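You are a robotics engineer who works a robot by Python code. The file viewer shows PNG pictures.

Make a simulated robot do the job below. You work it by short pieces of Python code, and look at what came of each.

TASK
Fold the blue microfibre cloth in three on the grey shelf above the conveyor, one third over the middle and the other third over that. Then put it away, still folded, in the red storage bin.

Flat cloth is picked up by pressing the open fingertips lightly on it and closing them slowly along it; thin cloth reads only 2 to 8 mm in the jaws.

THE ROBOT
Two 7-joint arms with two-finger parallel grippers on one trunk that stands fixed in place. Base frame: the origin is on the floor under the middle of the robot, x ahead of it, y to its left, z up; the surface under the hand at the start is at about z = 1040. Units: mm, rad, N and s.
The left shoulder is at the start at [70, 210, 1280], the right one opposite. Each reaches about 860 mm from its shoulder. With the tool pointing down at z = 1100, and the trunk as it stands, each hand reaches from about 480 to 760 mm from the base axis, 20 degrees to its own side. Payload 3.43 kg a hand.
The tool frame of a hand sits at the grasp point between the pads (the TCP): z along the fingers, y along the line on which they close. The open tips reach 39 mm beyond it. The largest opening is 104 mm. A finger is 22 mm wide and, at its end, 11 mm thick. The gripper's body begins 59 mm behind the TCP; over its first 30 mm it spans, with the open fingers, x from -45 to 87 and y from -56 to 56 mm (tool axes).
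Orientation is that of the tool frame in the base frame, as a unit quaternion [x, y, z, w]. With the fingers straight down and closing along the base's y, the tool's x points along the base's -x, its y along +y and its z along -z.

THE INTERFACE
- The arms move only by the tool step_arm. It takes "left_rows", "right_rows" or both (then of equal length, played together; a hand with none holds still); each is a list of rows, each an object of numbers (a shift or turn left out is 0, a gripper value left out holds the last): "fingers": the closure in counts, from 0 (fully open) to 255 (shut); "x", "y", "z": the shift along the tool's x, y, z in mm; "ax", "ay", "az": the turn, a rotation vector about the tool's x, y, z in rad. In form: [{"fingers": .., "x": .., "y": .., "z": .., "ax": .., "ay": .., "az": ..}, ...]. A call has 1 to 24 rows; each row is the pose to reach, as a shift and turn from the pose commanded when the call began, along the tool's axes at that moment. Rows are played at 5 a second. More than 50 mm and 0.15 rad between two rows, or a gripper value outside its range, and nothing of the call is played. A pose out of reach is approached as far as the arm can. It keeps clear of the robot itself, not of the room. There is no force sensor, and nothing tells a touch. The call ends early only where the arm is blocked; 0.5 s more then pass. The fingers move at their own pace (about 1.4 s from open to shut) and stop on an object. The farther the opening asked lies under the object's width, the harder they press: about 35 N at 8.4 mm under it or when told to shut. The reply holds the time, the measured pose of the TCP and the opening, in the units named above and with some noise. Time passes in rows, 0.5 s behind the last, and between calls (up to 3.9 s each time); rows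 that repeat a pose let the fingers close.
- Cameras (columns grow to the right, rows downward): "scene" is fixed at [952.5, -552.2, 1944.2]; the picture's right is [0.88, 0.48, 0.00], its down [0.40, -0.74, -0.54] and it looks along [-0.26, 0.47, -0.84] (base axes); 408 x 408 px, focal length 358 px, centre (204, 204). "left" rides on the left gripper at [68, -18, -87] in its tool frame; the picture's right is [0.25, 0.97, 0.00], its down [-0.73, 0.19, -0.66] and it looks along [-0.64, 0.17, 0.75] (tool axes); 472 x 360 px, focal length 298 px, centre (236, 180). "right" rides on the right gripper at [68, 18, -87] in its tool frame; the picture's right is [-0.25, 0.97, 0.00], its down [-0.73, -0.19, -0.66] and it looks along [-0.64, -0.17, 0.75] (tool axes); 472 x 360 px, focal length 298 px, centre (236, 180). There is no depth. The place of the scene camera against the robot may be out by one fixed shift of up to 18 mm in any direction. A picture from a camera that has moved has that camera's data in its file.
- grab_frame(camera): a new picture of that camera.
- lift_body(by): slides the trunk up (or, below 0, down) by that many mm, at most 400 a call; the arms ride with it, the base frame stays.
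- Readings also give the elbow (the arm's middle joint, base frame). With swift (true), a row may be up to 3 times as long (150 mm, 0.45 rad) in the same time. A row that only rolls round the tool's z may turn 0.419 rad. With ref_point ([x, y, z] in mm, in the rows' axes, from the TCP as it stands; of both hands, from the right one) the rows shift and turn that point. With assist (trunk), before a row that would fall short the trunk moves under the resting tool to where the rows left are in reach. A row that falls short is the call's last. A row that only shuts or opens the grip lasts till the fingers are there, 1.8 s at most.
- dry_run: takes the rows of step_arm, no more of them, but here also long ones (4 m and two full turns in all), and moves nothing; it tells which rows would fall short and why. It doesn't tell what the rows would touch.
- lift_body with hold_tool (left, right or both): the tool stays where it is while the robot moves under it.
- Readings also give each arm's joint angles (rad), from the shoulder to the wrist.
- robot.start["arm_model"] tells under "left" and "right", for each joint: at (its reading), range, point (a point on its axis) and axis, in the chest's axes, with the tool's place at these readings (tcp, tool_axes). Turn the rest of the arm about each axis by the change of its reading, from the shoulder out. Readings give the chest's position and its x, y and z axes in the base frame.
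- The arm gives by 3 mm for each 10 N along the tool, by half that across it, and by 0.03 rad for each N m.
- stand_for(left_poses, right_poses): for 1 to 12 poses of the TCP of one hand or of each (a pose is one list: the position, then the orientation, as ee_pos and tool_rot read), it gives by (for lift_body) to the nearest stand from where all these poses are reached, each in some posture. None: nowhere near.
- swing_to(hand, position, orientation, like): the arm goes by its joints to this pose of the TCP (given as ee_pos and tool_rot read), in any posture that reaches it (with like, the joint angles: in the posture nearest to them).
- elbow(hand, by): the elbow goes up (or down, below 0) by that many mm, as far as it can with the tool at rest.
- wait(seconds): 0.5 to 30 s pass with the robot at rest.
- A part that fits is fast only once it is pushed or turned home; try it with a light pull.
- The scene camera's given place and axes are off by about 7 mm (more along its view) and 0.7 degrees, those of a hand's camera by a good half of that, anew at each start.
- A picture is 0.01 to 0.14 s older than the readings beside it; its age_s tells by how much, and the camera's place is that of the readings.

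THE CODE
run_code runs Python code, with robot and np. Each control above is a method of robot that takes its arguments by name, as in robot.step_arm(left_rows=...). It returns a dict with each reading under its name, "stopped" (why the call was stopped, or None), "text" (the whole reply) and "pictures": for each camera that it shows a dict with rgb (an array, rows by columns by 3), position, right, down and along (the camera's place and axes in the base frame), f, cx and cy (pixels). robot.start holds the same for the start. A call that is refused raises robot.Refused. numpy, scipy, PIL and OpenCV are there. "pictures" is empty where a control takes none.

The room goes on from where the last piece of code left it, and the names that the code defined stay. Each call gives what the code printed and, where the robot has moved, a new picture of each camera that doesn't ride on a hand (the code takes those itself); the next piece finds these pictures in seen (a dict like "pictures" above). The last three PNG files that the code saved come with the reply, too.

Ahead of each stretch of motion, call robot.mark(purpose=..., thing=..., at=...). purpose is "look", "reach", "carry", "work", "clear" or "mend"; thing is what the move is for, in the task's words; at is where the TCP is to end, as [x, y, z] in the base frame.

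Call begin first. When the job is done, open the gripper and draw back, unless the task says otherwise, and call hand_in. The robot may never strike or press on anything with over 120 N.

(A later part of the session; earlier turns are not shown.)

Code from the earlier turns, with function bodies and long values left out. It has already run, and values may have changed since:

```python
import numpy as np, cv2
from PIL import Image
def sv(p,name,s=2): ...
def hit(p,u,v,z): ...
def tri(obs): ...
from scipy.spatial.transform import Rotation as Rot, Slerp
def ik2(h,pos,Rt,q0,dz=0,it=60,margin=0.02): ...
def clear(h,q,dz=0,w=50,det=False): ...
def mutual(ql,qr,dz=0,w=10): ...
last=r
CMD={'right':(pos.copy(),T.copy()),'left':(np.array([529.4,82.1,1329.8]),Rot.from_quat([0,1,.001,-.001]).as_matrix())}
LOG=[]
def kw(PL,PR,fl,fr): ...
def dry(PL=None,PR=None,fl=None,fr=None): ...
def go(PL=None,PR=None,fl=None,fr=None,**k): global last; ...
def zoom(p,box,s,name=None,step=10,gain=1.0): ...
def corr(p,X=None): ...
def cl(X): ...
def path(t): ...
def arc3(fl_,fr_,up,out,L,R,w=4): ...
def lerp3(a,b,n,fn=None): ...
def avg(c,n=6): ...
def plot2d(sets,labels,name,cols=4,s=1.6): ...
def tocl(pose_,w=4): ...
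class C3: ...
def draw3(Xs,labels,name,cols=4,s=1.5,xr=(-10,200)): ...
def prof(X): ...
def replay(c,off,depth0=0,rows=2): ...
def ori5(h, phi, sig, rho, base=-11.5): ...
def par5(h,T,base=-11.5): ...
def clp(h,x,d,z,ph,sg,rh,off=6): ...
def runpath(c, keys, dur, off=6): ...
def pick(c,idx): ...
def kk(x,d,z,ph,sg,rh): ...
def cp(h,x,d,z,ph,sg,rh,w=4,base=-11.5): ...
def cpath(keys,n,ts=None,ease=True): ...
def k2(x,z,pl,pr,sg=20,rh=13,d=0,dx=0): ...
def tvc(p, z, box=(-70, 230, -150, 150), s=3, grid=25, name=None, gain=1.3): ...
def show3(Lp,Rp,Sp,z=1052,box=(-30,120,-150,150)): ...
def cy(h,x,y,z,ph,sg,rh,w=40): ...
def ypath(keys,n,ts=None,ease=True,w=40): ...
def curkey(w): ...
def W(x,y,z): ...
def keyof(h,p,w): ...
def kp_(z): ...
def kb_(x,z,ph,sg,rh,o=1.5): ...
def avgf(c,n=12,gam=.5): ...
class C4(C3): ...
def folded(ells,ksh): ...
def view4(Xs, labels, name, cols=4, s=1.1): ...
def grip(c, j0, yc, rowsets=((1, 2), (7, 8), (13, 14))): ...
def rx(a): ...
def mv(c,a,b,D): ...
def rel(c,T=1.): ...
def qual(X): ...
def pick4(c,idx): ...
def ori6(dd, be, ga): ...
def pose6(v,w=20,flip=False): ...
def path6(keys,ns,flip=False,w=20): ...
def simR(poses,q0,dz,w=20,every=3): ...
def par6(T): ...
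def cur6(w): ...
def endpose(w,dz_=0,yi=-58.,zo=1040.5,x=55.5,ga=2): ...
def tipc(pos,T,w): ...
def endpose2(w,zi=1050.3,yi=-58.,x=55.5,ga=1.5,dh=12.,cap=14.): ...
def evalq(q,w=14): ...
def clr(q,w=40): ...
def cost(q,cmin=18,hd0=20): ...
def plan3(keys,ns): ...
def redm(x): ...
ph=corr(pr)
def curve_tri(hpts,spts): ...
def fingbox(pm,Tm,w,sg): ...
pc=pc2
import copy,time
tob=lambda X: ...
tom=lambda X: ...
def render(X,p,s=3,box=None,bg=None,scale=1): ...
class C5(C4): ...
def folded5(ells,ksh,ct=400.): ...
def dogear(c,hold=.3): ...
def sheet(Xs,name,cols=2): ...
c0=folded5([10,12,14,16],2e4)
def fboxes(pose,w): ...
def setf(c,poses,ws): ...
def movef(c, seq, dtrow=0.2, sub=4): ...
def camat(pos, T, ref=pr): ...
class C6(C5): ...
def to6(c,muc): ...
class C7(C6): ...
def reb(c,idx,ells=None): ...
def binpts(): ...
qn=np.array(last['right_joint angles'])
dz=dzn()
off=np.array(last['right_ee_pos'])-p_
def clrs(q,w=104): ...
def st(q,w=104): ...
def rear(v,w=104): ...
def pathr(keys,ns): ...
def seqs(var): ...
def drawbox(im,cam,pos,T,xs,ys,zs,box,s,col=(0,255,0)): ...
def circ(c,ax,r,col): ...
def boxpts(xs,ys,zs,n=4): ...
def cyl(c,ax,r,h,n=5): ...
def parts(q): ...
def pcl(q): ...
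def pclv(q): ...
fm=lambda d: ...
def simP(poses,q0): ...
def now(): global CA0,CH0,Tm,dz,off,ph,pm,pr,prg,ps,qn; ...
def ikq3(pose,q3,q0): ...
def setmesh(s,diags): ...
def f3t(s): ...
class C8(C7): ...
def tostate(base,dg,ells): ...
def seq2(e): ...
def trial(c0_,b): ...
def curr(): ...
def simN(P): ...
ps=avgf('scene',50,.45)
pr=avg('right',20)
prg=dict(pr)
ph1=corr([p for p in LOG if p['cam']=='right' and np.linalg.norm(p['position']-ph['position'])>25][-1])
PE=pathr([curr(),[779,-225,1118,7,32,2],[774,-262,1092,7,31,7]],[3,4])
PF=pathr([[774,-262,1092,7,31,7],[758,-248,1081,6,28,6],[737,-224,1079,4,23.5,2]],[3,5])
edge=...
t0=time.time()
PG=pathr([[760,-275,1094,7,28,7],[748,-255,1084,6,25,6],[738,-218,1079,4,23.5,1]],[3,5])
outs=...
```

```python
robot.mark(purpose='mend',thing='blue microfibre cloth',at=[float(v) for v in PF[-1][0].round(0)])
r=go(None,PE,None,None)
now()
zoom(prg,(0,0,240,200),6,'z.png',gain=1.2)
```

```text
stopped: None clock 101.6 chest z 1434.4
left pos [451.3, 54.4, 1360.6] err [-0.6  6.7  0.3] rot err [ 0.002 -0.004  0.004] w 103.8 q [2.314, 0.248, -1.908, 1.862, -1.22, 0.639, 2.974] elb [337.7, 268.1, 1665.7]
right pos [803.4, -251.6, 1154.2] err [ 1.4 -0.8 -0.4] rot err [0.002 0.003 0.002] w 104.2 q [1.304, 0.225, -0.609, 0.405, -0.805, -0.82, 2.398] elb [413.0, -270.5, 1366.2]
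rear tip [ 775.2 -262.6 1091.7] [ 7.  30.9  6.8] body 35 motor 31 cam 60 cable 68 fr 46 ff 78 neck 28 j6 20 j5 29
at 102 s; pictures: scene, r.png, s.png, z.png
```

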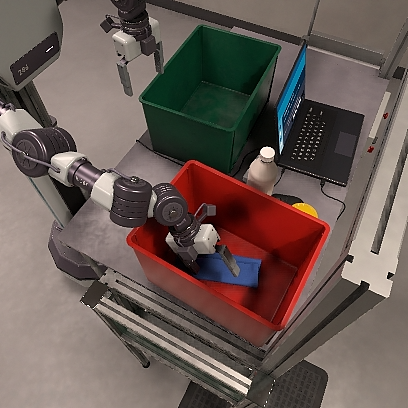

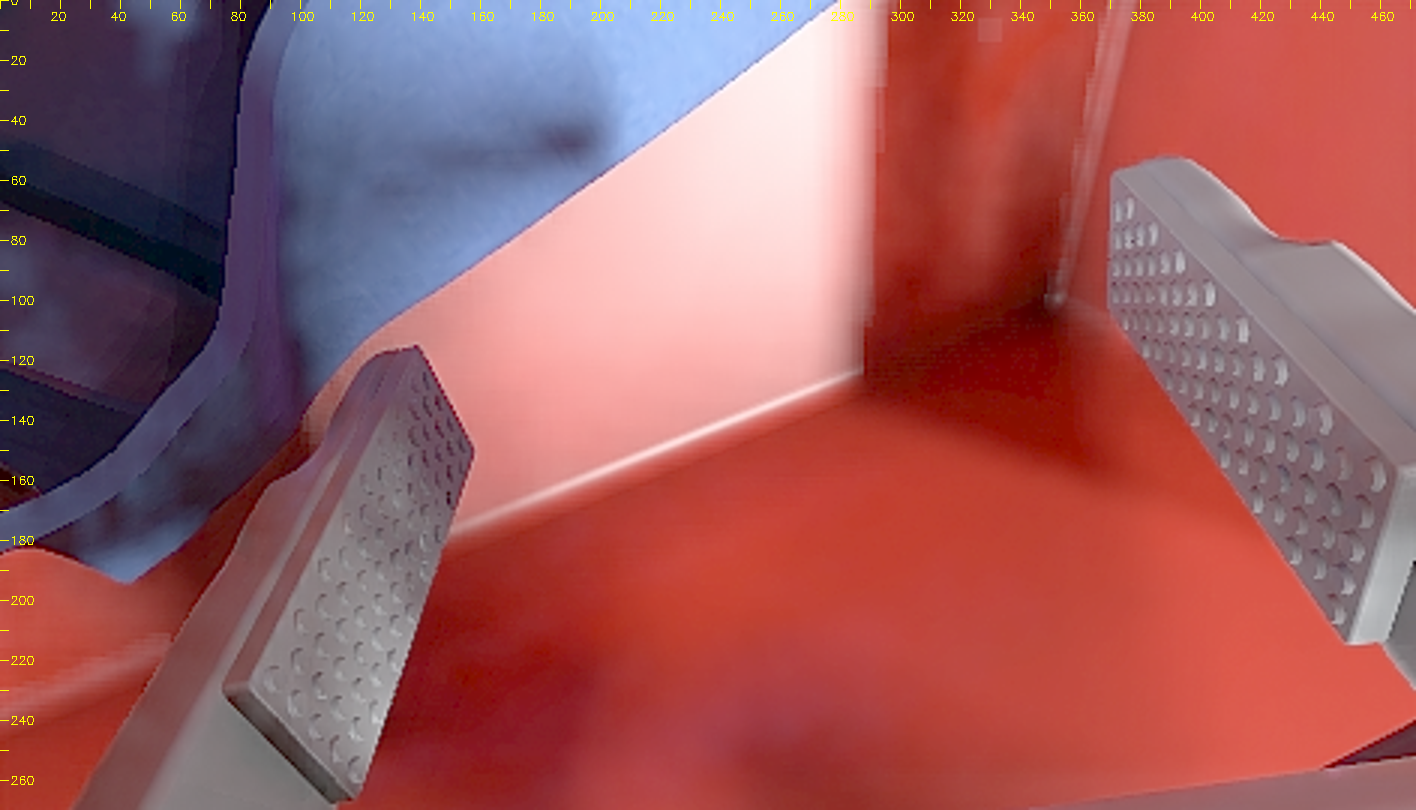

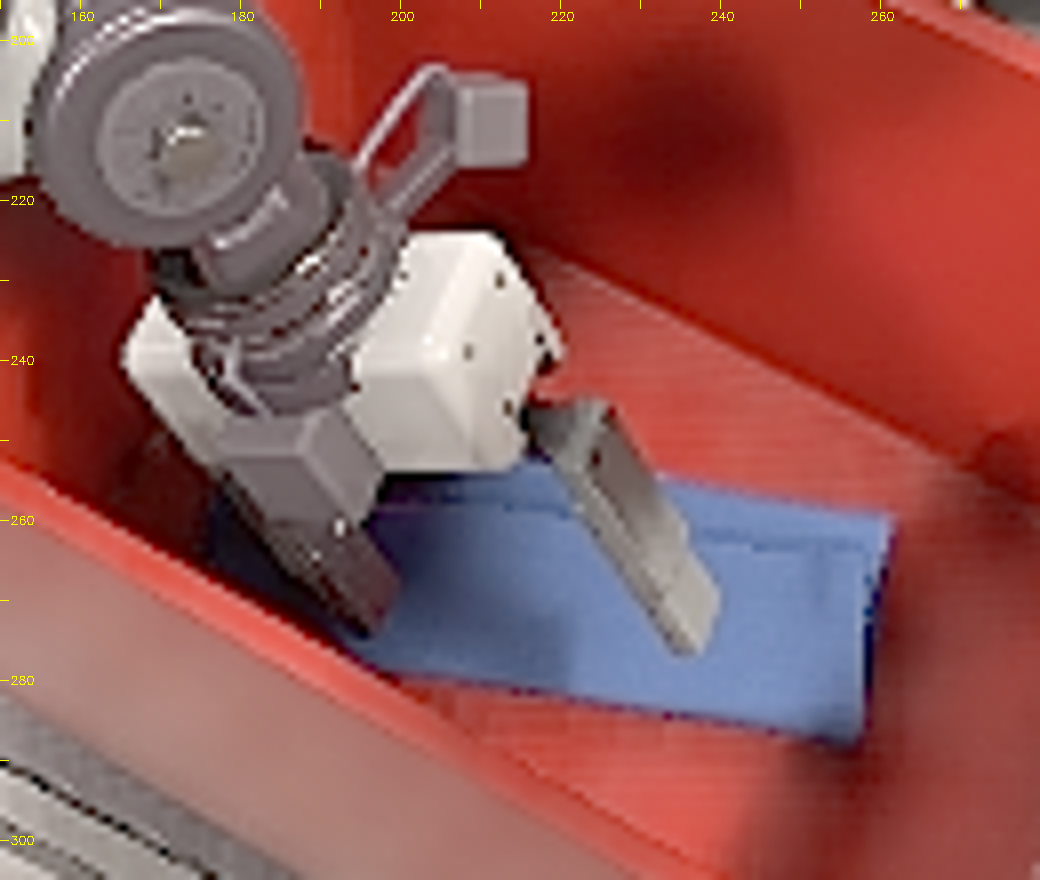

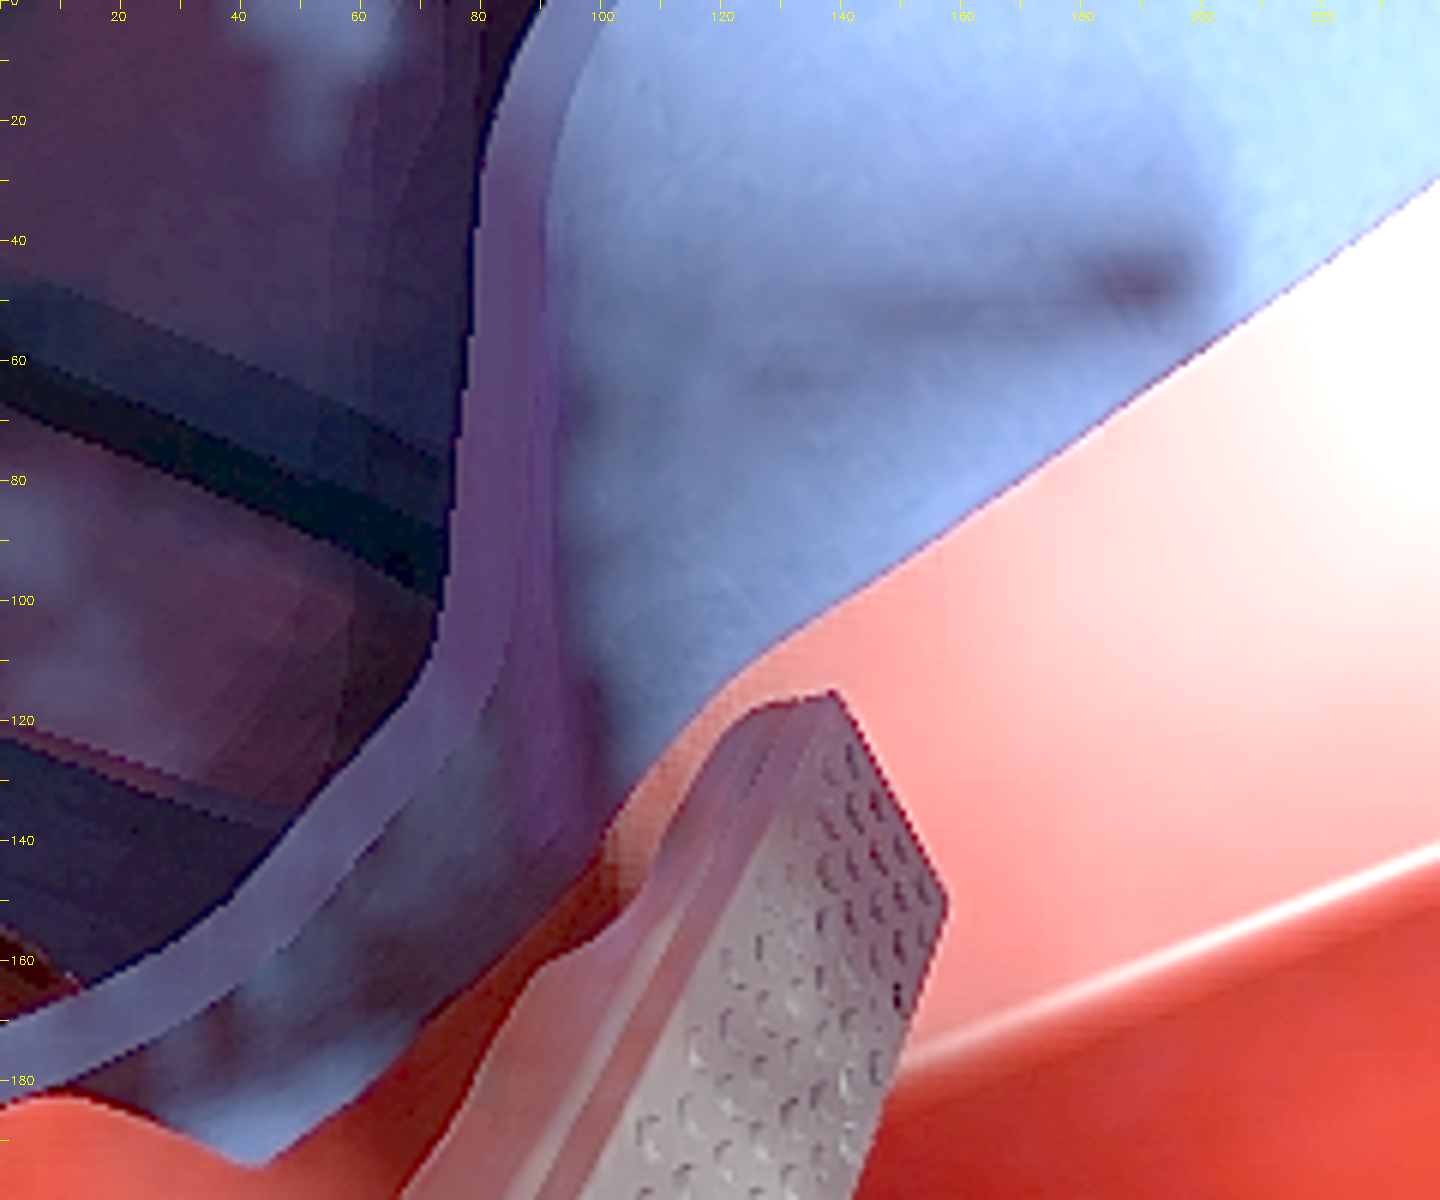

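```python
PF=pathr([curr(),[759,-251,1081,6,28,6],[736,-229,1079,4,23,2.5]],[3,5])
simN(PF)
r=go(None,PF,None,None)
now()
zoom(prg,(0,20,240,240),6,'z.png',gain=1.2)
```

```text
0 [ 769. -259. 1087.] e0 [ 1.3   0.22 -0.61  0.42 -0.82 -0.84  2.43] j5 27 j6 16 neck 25 body 31 cam 56 fr 41 ff 81
1 [ 764. -255. 1083.] e0 [ 1.29  0.22 -0.6   0.41 -0.84 -0.85  2.44] j5 24 j6 14 neck 22 body 28 cam 53 fr 37 ff 83
2 [ 759. -251. 1081.] e0 [ 1.29  0.21 -0.59  0.4  -0.85 -0.87  2.46] j5 24 j6 12 neck 21 body 25 cam 50 fr 34 ff 86
3 [ 754. -247. 1080.] e0 [ 1.3   0.2  -0.58  0.4  -0.86 -0.88  2.47] j5 24 j6 12 neck 20 body 23 cam 47 fr 30 ff 88
4 [ 750. -243. 1080.] e0 [ 1.3   0.19 -0.57  0.38 -0.88 -0.9   2.48] j5 25 j6 13 neck 20 body 20 cam 44 fr 27 ff 91
5 [ 745. -238. 1079.] e0 [ 1.31  0.19 -0.56  0.37 -0.89 -0.91  2.5 ] j5 26 j6 13 neck 19 body 18 cam 42 fr 24 ff 94
6 [ 740. -234. 1079.] e0 [ 1.31  0.18 -0.54  0.35 -0.91 -0.92  2.51] j5 27 j6 14 neck 19 body 16 cam 39 fr 21 ff 97
7 [ 736. -229. 1079.] e0 [ 1.32  0.17 -0.53  0.33 -0.92 -0.93  2.51] j5 27 j6 15 neck 19 body 14 cam 37 fr 18 ff 100
stopped: None clock 104.4 chest z 1434.4
left pos [451.3, 54.7, 1360.6] err [-0.6  7.   0.3] rot err [ 0.004 -0.002  0.004] w 103.8 q [2.314, 0.246, -1.908, 1.862, -1.22, 0.639, 2.974] elb [337.7, 268.1, 1665.7]
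right pos [772.5, -223.3, 1135.6] err [-0.9  0.5 -1.7] rot err [ 0.004  0.004 -0.   ] w 104.2 q [1.319, 0.173, -0.527, 0.328, -0.92, -0.923, 2.515] elb [420.4, -256.6, 1372.5]
rear tip [ 734.8 -228.3 1077.4] [ 4.1 22.8  2.3] body 13 motor 53 cam 36 cable 54 fr 17 ff 100 neck 18 j6 13 j5 26
at 104 s; pictures: scene, r.png, s.png, z.png
```

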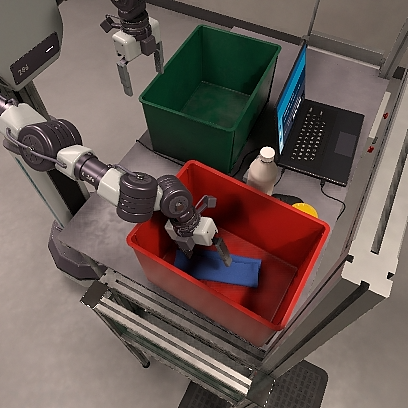

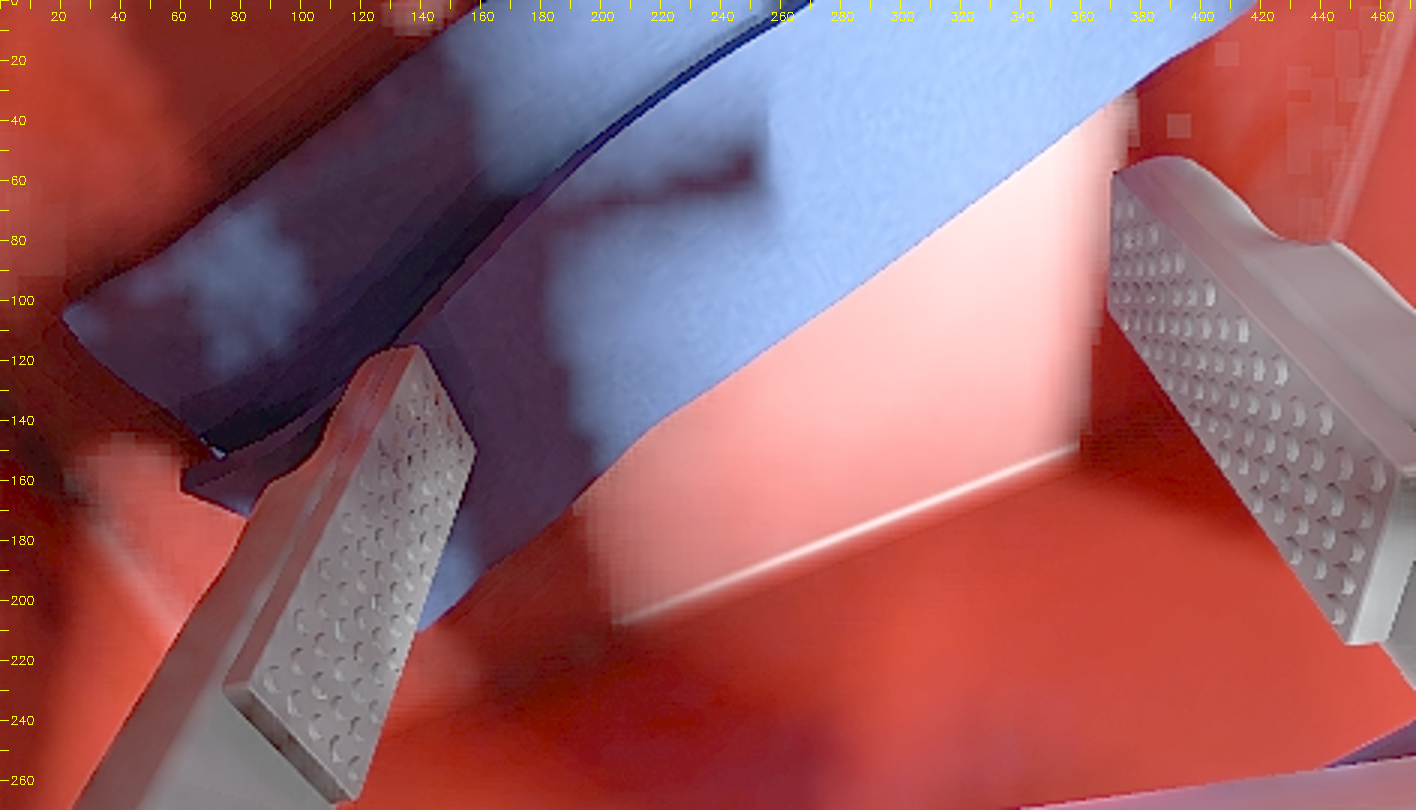

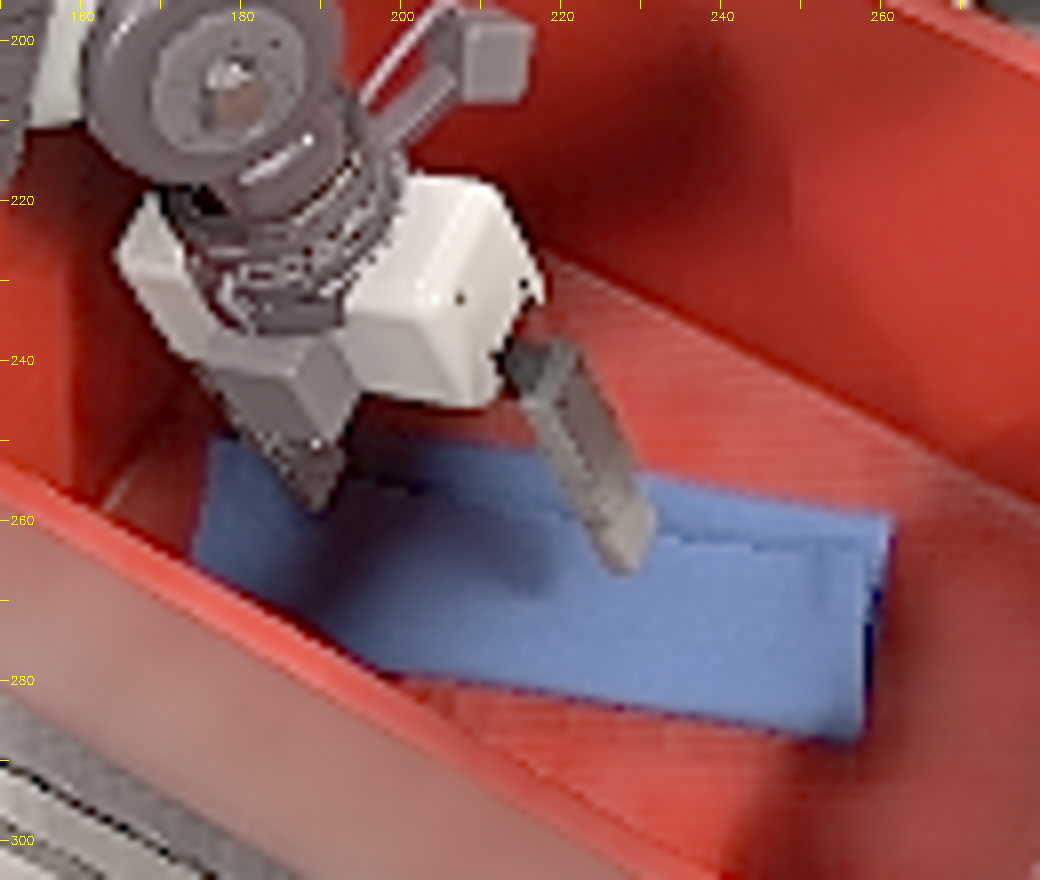

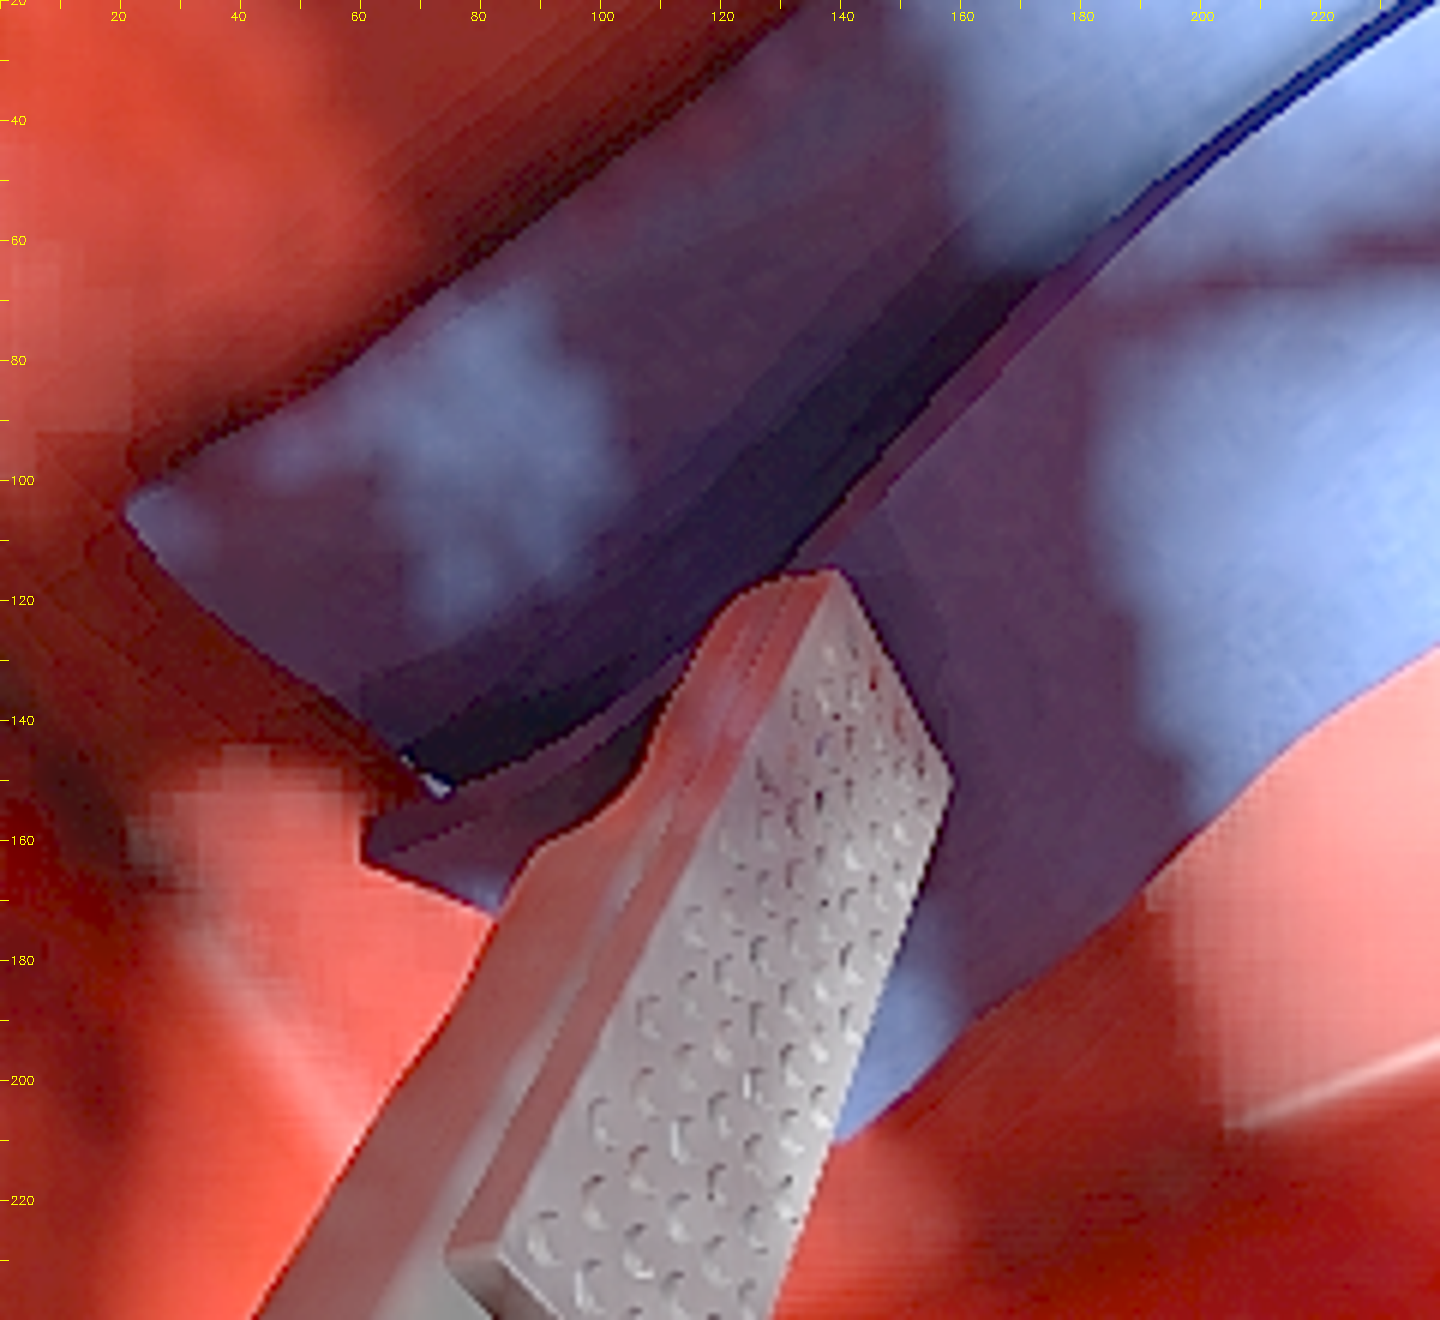

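```python
print('corner',tri([(ph,60.5,160),(pc,176.5,250)]))
robot.mark(purpose='clear',thing='blue microfibre cloth',at=[560.,-250.,1400.])
PH=pathr([curr(),[752,-226,1135,6,28,3]],[3])
simN(PH)
r=go(None,PH,None,None)
now()
ps=avgf('scene',40,.5); zoom(ps,(160,232,270,297),12,'z.png',gain=1.15)
```

```text
corner (array([ 693.82341215, -228.87974948, 1071.85425449]), [np.float64(0.1804585713592811), np.float64(0.180458571359304)])
0 [ 741. -228. 1098.] e0 [ 1.33  0.19 -0.53  0.38 -0.97 -0.93  2.56] j5 44 j6 29 neck 25 body 16 cam 36 fr 21 ff 102
1 [ 747. -227. 1116.] e0 [ 1.34  0.2  -0.53  0.44 -1.01 -0.94  2.6 ] j5 60 j6 45 neck 33 body 18 cam 36 fr 25 ff 100
2 [ 752. -226. 1135.] e0 [ 1.36  0.21 -0.53  0.48 -1.04 -0.95  2.62] j5 76 j6 61 neck 41 body 20 cam 36 fr 28 ff 99
stopped: None clock 106.1 chest z 1434.4
left pos [451.1, 54.5, 1360.6] err [-0.8  6.8  0.3] rot err [ 0.004 -0.002  0.004] w 103.8 q [2.313, 0.246, -1.908, 1.862, -1.22, 0.639, 2.974] elb [337.7, 268.1, 1665.7]
right pos [783.1, -219.0, 1197.0] err [-0.8  0.4  0.7] rot err [ 0.003  0.002 -0.001] w 104.2 q [1.347, 0.213, -0.517, 0.492, -1.044, -0.96, 2.621] elb [419.0, -270.4, 1383.4]
rear tip [ 750.9 -225.6 1135.8] [ 6.1 27.8  2.9] body 19 motor 59 cam 35 cable 58 fr 27 ff 98 neck 41 j6 61 j5 76
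at 106 s; pictures: scene, r.png, s.png, z.png
```

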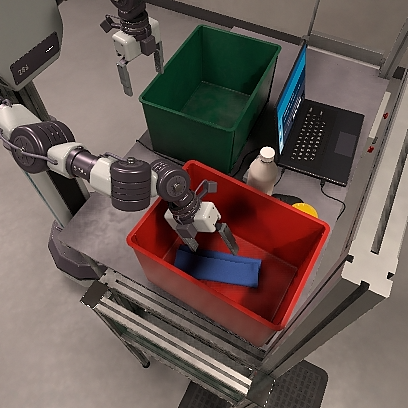

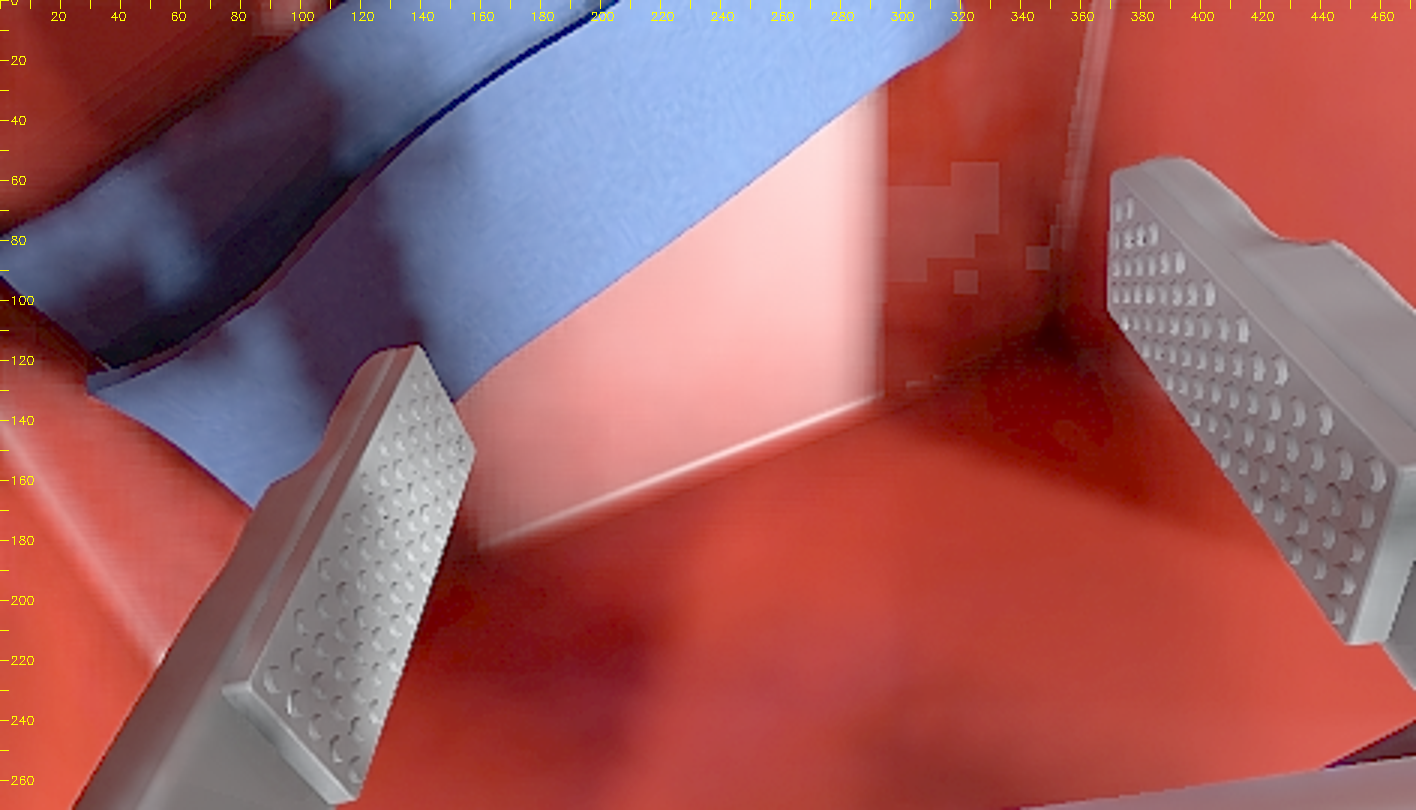

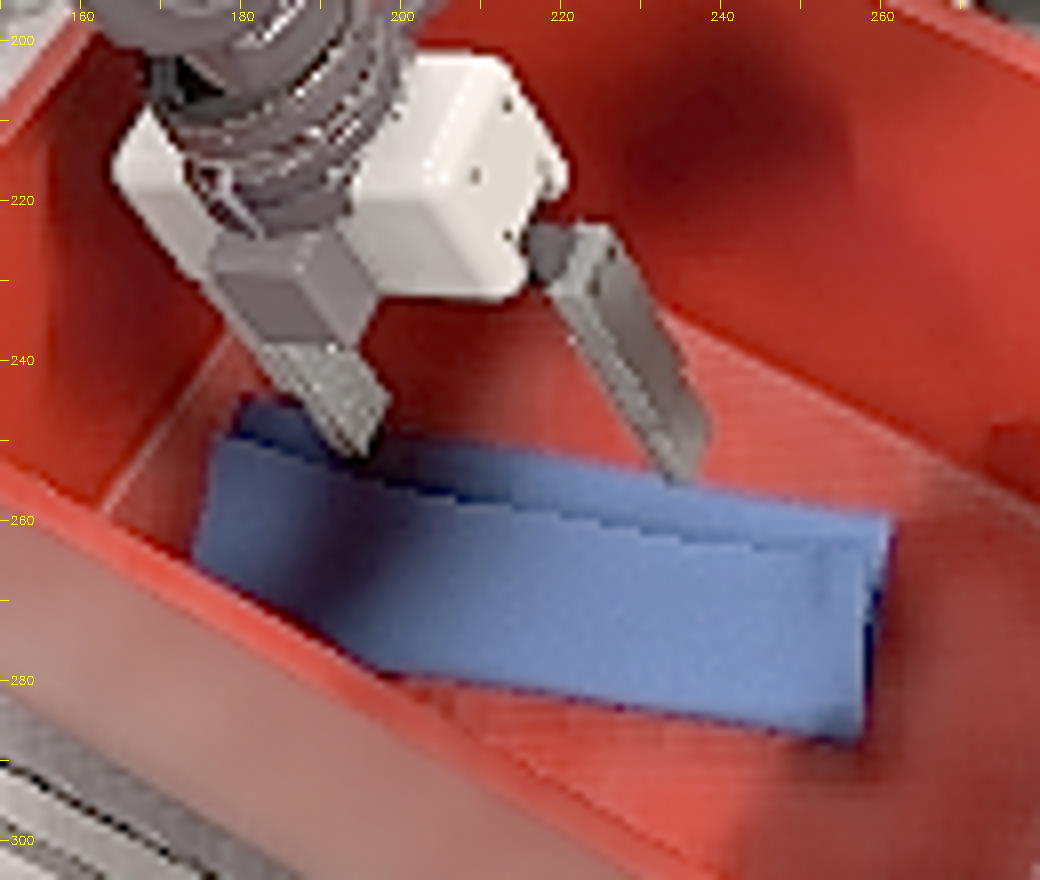

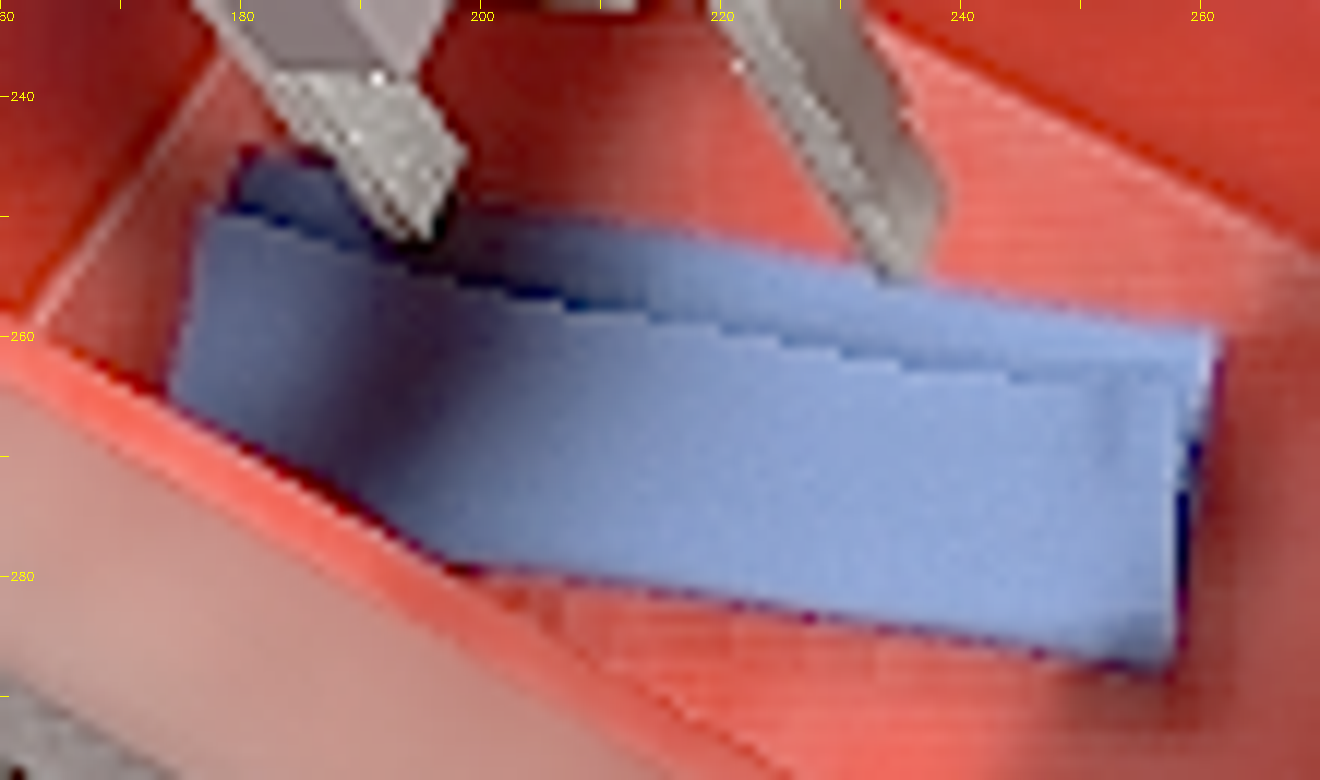

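```python
print('corner',tri([(ph,29.5,128),(pc,176.8,249.6)]))
E1=curve_tri([(60,120),(90,96),(120,66),(160,30),(195,6)],[(177,249.7),(188,252.5),(198,255.7),(210,257.8),(222,260),(235,262.7)])
PI=pathr([curr(),[752,-226,1235,10,36,3],[722,-228,1335,17,42,3],[610,-238,1370,28,40,4]],[3,3,4])
simN(PI); dry(None,PI,None,None); print(PI[-1][0])
prev=CMD['right']
for p,T in PI: print(round(np.linalg.norm(p-prev[0])),round(np.linalg.norm(Rot.from_matrix(prev[1].T@T).as_rotvec()),2),end=' | '); prev=(p,T)
```

```text
corner (array([ 695.20473432, -227.46292165, 1071.60537953]), [np.float64(1.1092956634648754), np.float64(1.1092956634652076)])
(60, 120) [ 715. -226. 1078.] [183.6 251.4] [0.1 0.1]
(90, 96) [ 736. -220. 1073.] [192.1 253.8] [0. 0.]
(120, 66) [ 760. -210. 1064.] [201.7 256.4] [0.2 0.2]
(160, 30) [ 793. -198. 1059.] [215.  258.7] [0.2 0.2]
(195, 6) [ 821. -189. 1059.] [225.9 260.8] [0.1 0.1]
0 [ 752. -226. 1168.] e0 [ 1.35  0.25 -0.49  0.62 -1.15 -0.98  2.72] j5 104 j6 88 neck 52 body 23 cam 49 fr 25 ff 98
1 [ 752. -226. 1202.] e0 [ 1.37  0.27 -0.45  0.7  -1.25 -1.    2.78] j5 133 j6 117 neck 74 body 36 cam 73 fr 23 ff 97
2 [ 752. -226. 1235.] e0 [ 1.4   0.28 -0.42  0.75 -1.33 -1.01  2.82] j5 162 j6 146 neck 101 body 54 cam 102 fr 38 ff 104
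3 [ 747. -226. 1273.] e0 [ 1.43  0.29 -0.37  0.81 -1.44 -1.01  2.88] j5 196 j6 180 neck 133 body 83 cam 134 fr 54 ff 121
4 [ 736. -227. 1310.] e9 [ 1.55  0.38 -0.63  0.86 -1.46 -0.73  3.  ] j5 245 j6 212 neck 166 body 115 cam 166 fr 73 ff 148
5 [ 722. -228. 1335.] e20 [ 1.63  0.43 -0.77  0.88 -1.46 -0.55  3.  ] j5 276 j6 235 neck 189 body 138 cam 189 fr 88 ff 168
6 [ 704. -229. 1348.] e30 [ 1.7   0.49 -0.92  0.92 -1.46 -0.36  3.  ] j5 300 j6 251 neck 204 body 152 cam 202 fr 95 ff 179
7 [ 678. -232. 1360.] e41 [ 1.77  0.56 -1.05  1.   -1.46 -0.17  3.  ] j5 324 j6 266 neck 217 body 165 cam 215 fr 101 ff 190
8 [ 646. -235. 1367.] e53 [ 1.83  0.64 -1.16  1.12 -1.46 -0.01  3.  ] j5 345 j6 280 neck 229 body 177 cam 227 fr 109 ff 186
9 [ 610. -238. 1370.] e63 [ 1.89  0.72 -1.26  1.25 -1.46  0.13  3.  ] j5 364 j6 293 neck 239 body 186 cam 239 fr 116 ff 175
right hand would fall short: row 8, 9, 10 (row 8: joint 6 at its end (1 is at the shoulder); short by 5.0 mm and 0.0 rad; another posture of the arm reaches the last pose; with assist the robot looks for a place from which the rows are in reach)
[ 624.56852844 -224.97345682 1436.67321165]
35 0.05 | 35 0.05 | 35 0.05 | 39 0.06 | 41 0.06 | 30 0.05 | 23 0.04 | 28 0.05 | 33 0.05 | 36 0.05 |
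at 106 s; pictures: scene
```

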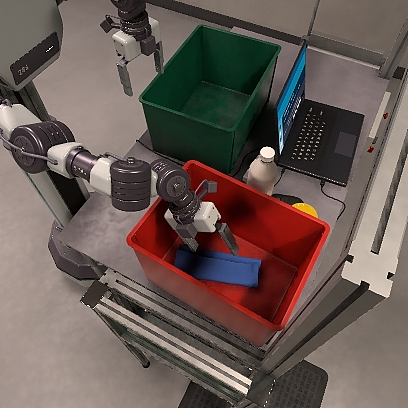

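```python
PI=pathr([curr(),[756,-230,1232,16,40,6],[728,-236,1325,34,47,12],[590,-245,1350,58,40,18]],[3,3,5])
simN(PI); dry(None,PI,None,None); print(PI[-1][0])
prev=CMD['right']
for p,T in PI: print(round(np.linalg.norm(p-prev[0])),round(np.linalg.norm(Rot.from_matrix(prev[1].T@T).as_rotvec()),2),end=' | '); prev=(p,T)
q=qn.copy()
for p,T in PI:
    q,e=ik2('right',p-off,T,q,dz,40,margin=0.005); print(round(mutual(np.array(last['left_joint angles']),q,dz,104)),clear('right',q,dz,104,True)['green'][0],end=' | ')
```

```text
0 [ 755. -227. 1168.] e0 [ 1.33  0.27 -0.51  0.68 -1.16 -0.96  2.72] j5 102 j6 85 neck 49 body 21 cam 49 fr 25 ff 96
1 [ 756. -228. 1200.] e0 [ 1.32  0.31 -0.48  0.82 -1.25 -0.96  2.76] j5 128 j6 110 neck 67 body 30 cam 71 fr 22 ff 92
2 [ 756. -230. 1232.] e0 [ 1.33  0.33 -0.44  0.91 -1.32 -0.93  2.76] j5 154 j6 135 neck 91 body 45 cam 90 fr 34 ff 97
3 [ 752. -232. 1268.] e0 [ 1.36  0.36 -0.4   0.99 -1.41 -0.89  2.75] j5 185 j6 165 neck 121 body 71 cam 114 fr 50 ff 113
4 [ 741. -234. 1304.] e0 [ 1.43  0.46 -0.56  1.1  -1.45 -0.67  2.81] j5 229 j6 196 neck 151 body 100 cam 143 fr 64 ff 138
5 [ 728. -236. 1325.] e0 [ 1.48  0.54 -0.66  1.2  -1.46 -0.51  2.82] j5 257 j6 216 neck 170 body 118 cam 161 fr 71 ff 154
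6 [ 711. -238. 1333.] e0 [ 1.51  0.61 -0.73  1.29 -1.46 -0.38  2.82] j5 274 j6 227 neck 179 body 127 cam 171 fr 72 ff 160
7 [ 689. -240. 1340.] e0 [ 1.54  0.68 -0.8   1.4  -1.46 -0.27  2.84] j5 293 j6 240 neck 190 body 138 cam 185 fr 75 ff 157
8 [ 660. -242. 1346.] e0 [ 1.57  0.75 -0.86  1.53 -1.46 -0.16  2.87] j5 313 j6 255 neck 203 body 152 cam 200 fr 82 ff 151
9 [ 627. -243. 1349.] e0 [ 1.63  0.83 -0.94  1.66 -1.46 -0.06  2.91] j5 335 j6 273 neck 220 body 167 cam 218 fr 96 ff 149
10 [ 590. -245. 1350.] e0 [ 1.7   0.89 -1.01  1.81 -1.46  0.02  2.98] j5 359 j6 294 neck 239 body 185 cam 241 fr 115 ff 153
every row is in reach
[ 582.54211949 -217.96036232 1413.56483314]
35 0.09 | 34 0.1 | 33 0.1 | 38 0.12 | 39 0.14 | 27 0.12 | 21 0.1 | 26 0.09 | 30 0.08 | 34 0.08 | 38 0.08 | 216 190 | 228 200 | 237 215 | 246 235 | 236 259 | 225 276 | 215 285 | 205 285 | 195 284 | 186 281 | 180 274 |
at 106 s; pictures: scene
```

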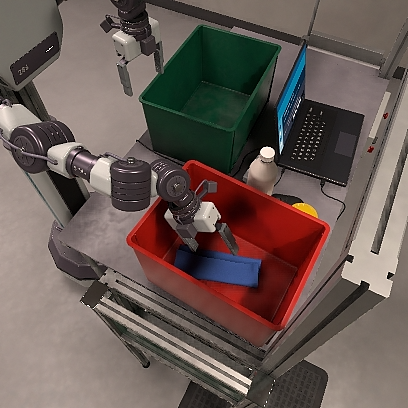

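```python
PI=pathr([curr(),[762,-234,1232,17,43,9],[735,-242,1325,36,51,18],[595,-250,1350,60,42,27]],[3,4,5])
simN(PI); tx=robot.dry_run(**kw(None,PI,None,None))['text']; print(tx)
robot.mark(purpose='clear',thing='blue microfibre cloth',at=[float(v) for v in PI[-1][0].round(0)])
if 'every row is in reach' in tx:
    r=go(None,PI,None,None)
    ps=avgf('scene',30,.6); sv(ps,'s0.png',2); zoom(ps,(160,232,270,297),12,'z.png',gain=1.15)
    pr=avgf('right',4,.7); sv(pr,'r.png',2)
```

```text
0 [ 758. -229. 1170.] e0 [ 1.31  0.28 -0.53  0.73 -1.15 -0.96  2.72] j5 102 j6 84 neck 49 body 21 cam 49 fr 26 ff 95
1 [ 761. -232. 1203.] e0 [ 1.29  0.33 -0.5   0.9  -1.22 -0.94  2.75] j5 126 j6 107 neck 65 body 30 cam 70 fr 23 ff 92
2 [ 762. -234. 1232.] e0 [ 1.29  0.37 -0.48  1.01 -1.27 -0.91  2.74] j5 148 j6 128 neck 86 body 42 cam 82 fr 31 ff 98
3 [ 760. -236. 1260.] e0 [ 1.3   0.4  -0.46  1.09 -1.33 -0.87  2.72] j5 171 j6 150 neck 107 body 59 cam 99 fr 45 ff 111
4 [ 754. -238. 1288.] e0 [ 1.31  0.43 -0.42  1.17 -1.39 -0.82  2.7 ] j5 195 j6 172 neck 129 body 79 cam 118 fr 59 ff 128
5 [ 745. -240. 1311.] e0 [ 1.32  0.46 -0.39  1.24 -1.45 -0.76  2.67] j5 216 j6 191 neck 148 body 98 cam 135 fr 69 ff 145
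6 [ 735. -242. 1325.] e0 [ 1.35  0.53 -0.46  1.3  -1.46 -0.63  2.67] j5 236 j6 205 neck 160 body 110 cam 147 fr 73 ff 156
7 [ 720. -244. 1333.] e0 [ 1.37  0.6  -0.54  1.38 -1.46 -0.51  2.68] j5 254 j6 215 neck 169 body 117 cam 157 fr 72 ff 160
8 [ 697. -245. 1340.] e0 [ 1.4   0.68 -0.62  1.5  -1.46 -0.39  2.72] j5 276 j6 229 neck 181 body 128 cam 171 fr 73 ff 155
9 [ 668. -247. 1345.] e0 [ 1.44  0.76 -0.7   1.63 -1.46 -0.28  2.77] j5 300 j6 247 neck 196 body 143 cam 189 fr 78 ff 148
10 [ 633. -249. 1349.] e0 [ 1.5   0.85 -0.78  1.78 -1.46 -0.18  2.83] j5 326 j6 268 neck 215 body 163 cam 210 fr 92 ff 147
11 [ 595. -250. 1350.] e0 [ 1.56  0.92 -0.86  1.94 -1.46 -0.1   2.9 ] j5 353 j6 292 neck 237 body 184 cam 235 fr 112 ff 152
every row is in reach
stopped: None clock 109.8 chest z 1434.2
left pos [451.5, 52.5, 1361.2] err [-0.4  4.8  0.9] rot err [ 0.002 -0.004  0.004] w 103.8 q [2.316, 0.246, -1.911, 1.855, -1.218, 0.644, 2.967] elb [335.6, 268.8, 1664.8]
right pos [577.1, -222.4, 1411.2] err [ 0.3 -2.1  1.1] rot err [-0.001  0.001  0.003] w 104.2 q [1.597, 0.937, -0.901, 1.939, -1.433, -0.084, 2.902] elb [297.3, -483.1, 1458.2]
at 110 s; pictures: scene, s0.png, z.png, r.png
```

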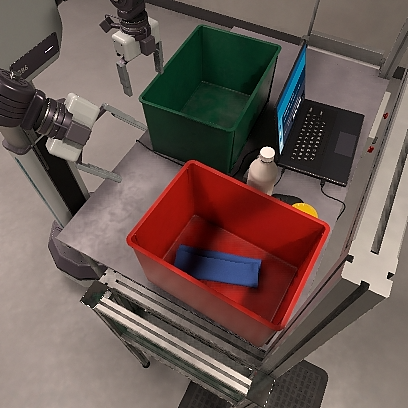

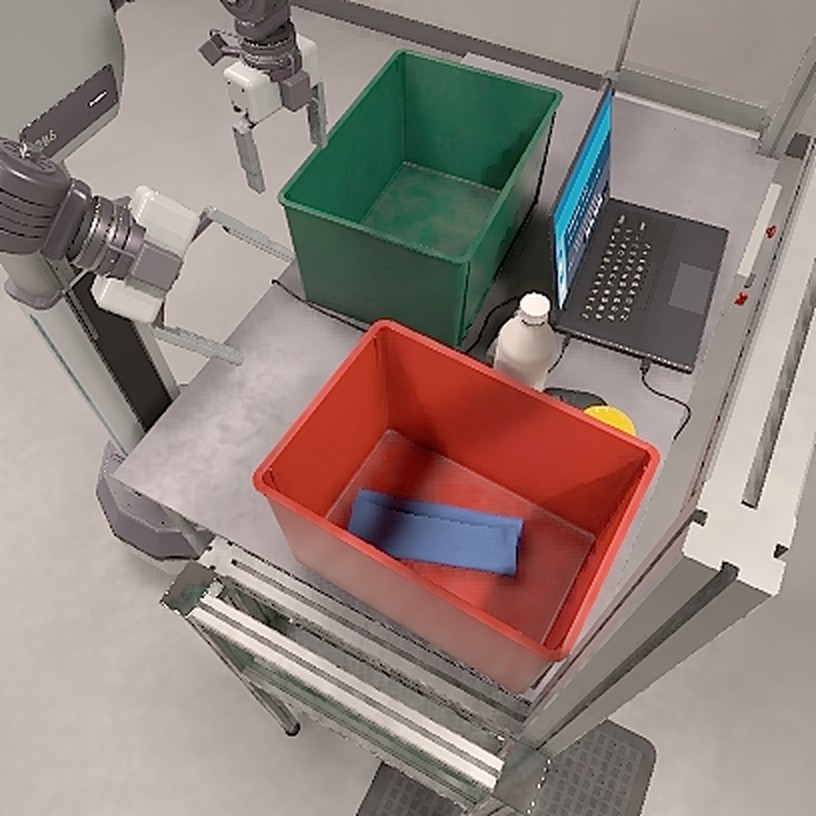

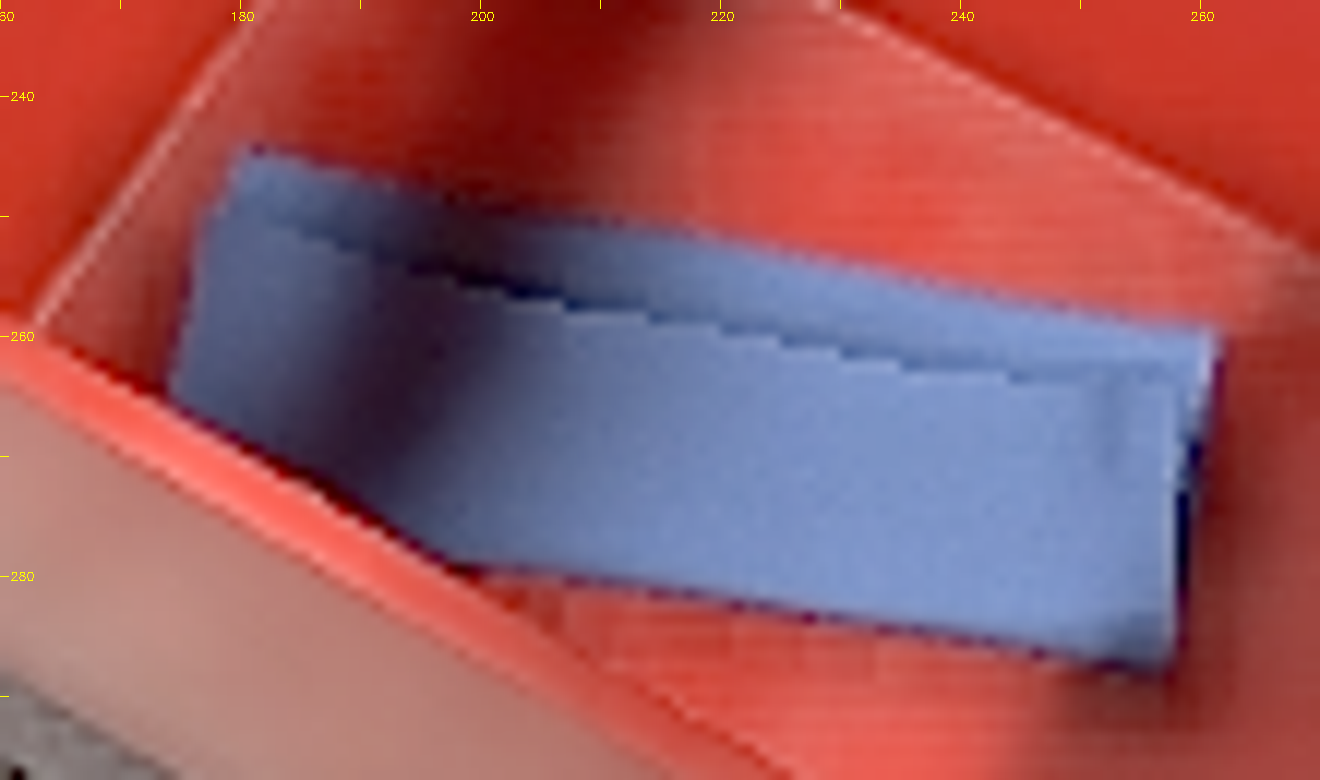

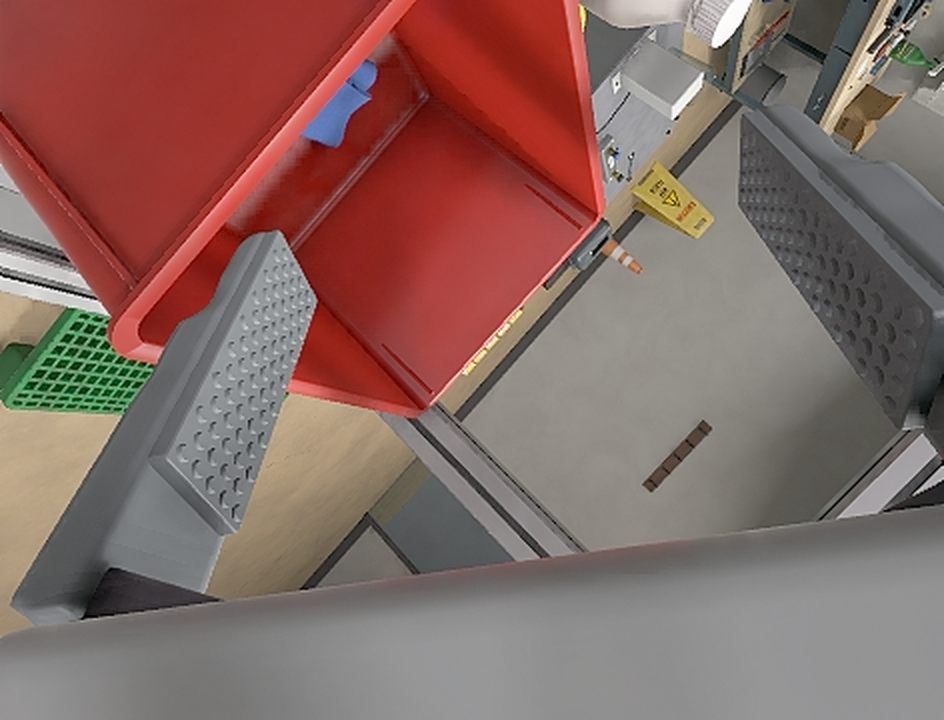

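```python
A_=hit(pc,180.5,244.7,1056); B_=hit(pc,261.7,259.6,1056); C_=hit(pc,257.3,288,1056); D_=hit(pc,200,279.3,1056)
u_=(B_-A_)/np.linalg.norm(B_-A_); n_=np.array([u_[1],-u_[0],0])
print('length',np.linalg.norm(B_-A_).round(0),'width',((C_-A_)@n_).round(0),((D_-A_)@n_).round(0),'top flap edge from left side',[((hit(pc,u,v,z)-A_)@n_).round(0) for u,v,z in ((177,249.7,1072),(215,258.7,1060),(250,263.5,1062))])
a=robot.start['pictures']['scene']['rgb'].astype(float); b=avg('scene',8)['rgb'].astype(float)
Image.fromarray(np.hstack([a,b,np.clip(128+(b-a)*1.5,0,255)]).astype(np.uint8)).resize((1632,544),Image.BICUBIC).save('d.png')
print(last['left_width'],last['right_width'])
```

```text
length 222.0 width 80.0 86.0 top flap edge from left side [np.float64(23.0), np.float64(24.0), np.float64(20.0)]
103.8 104.2
at 110 s; pictures: d.png
```

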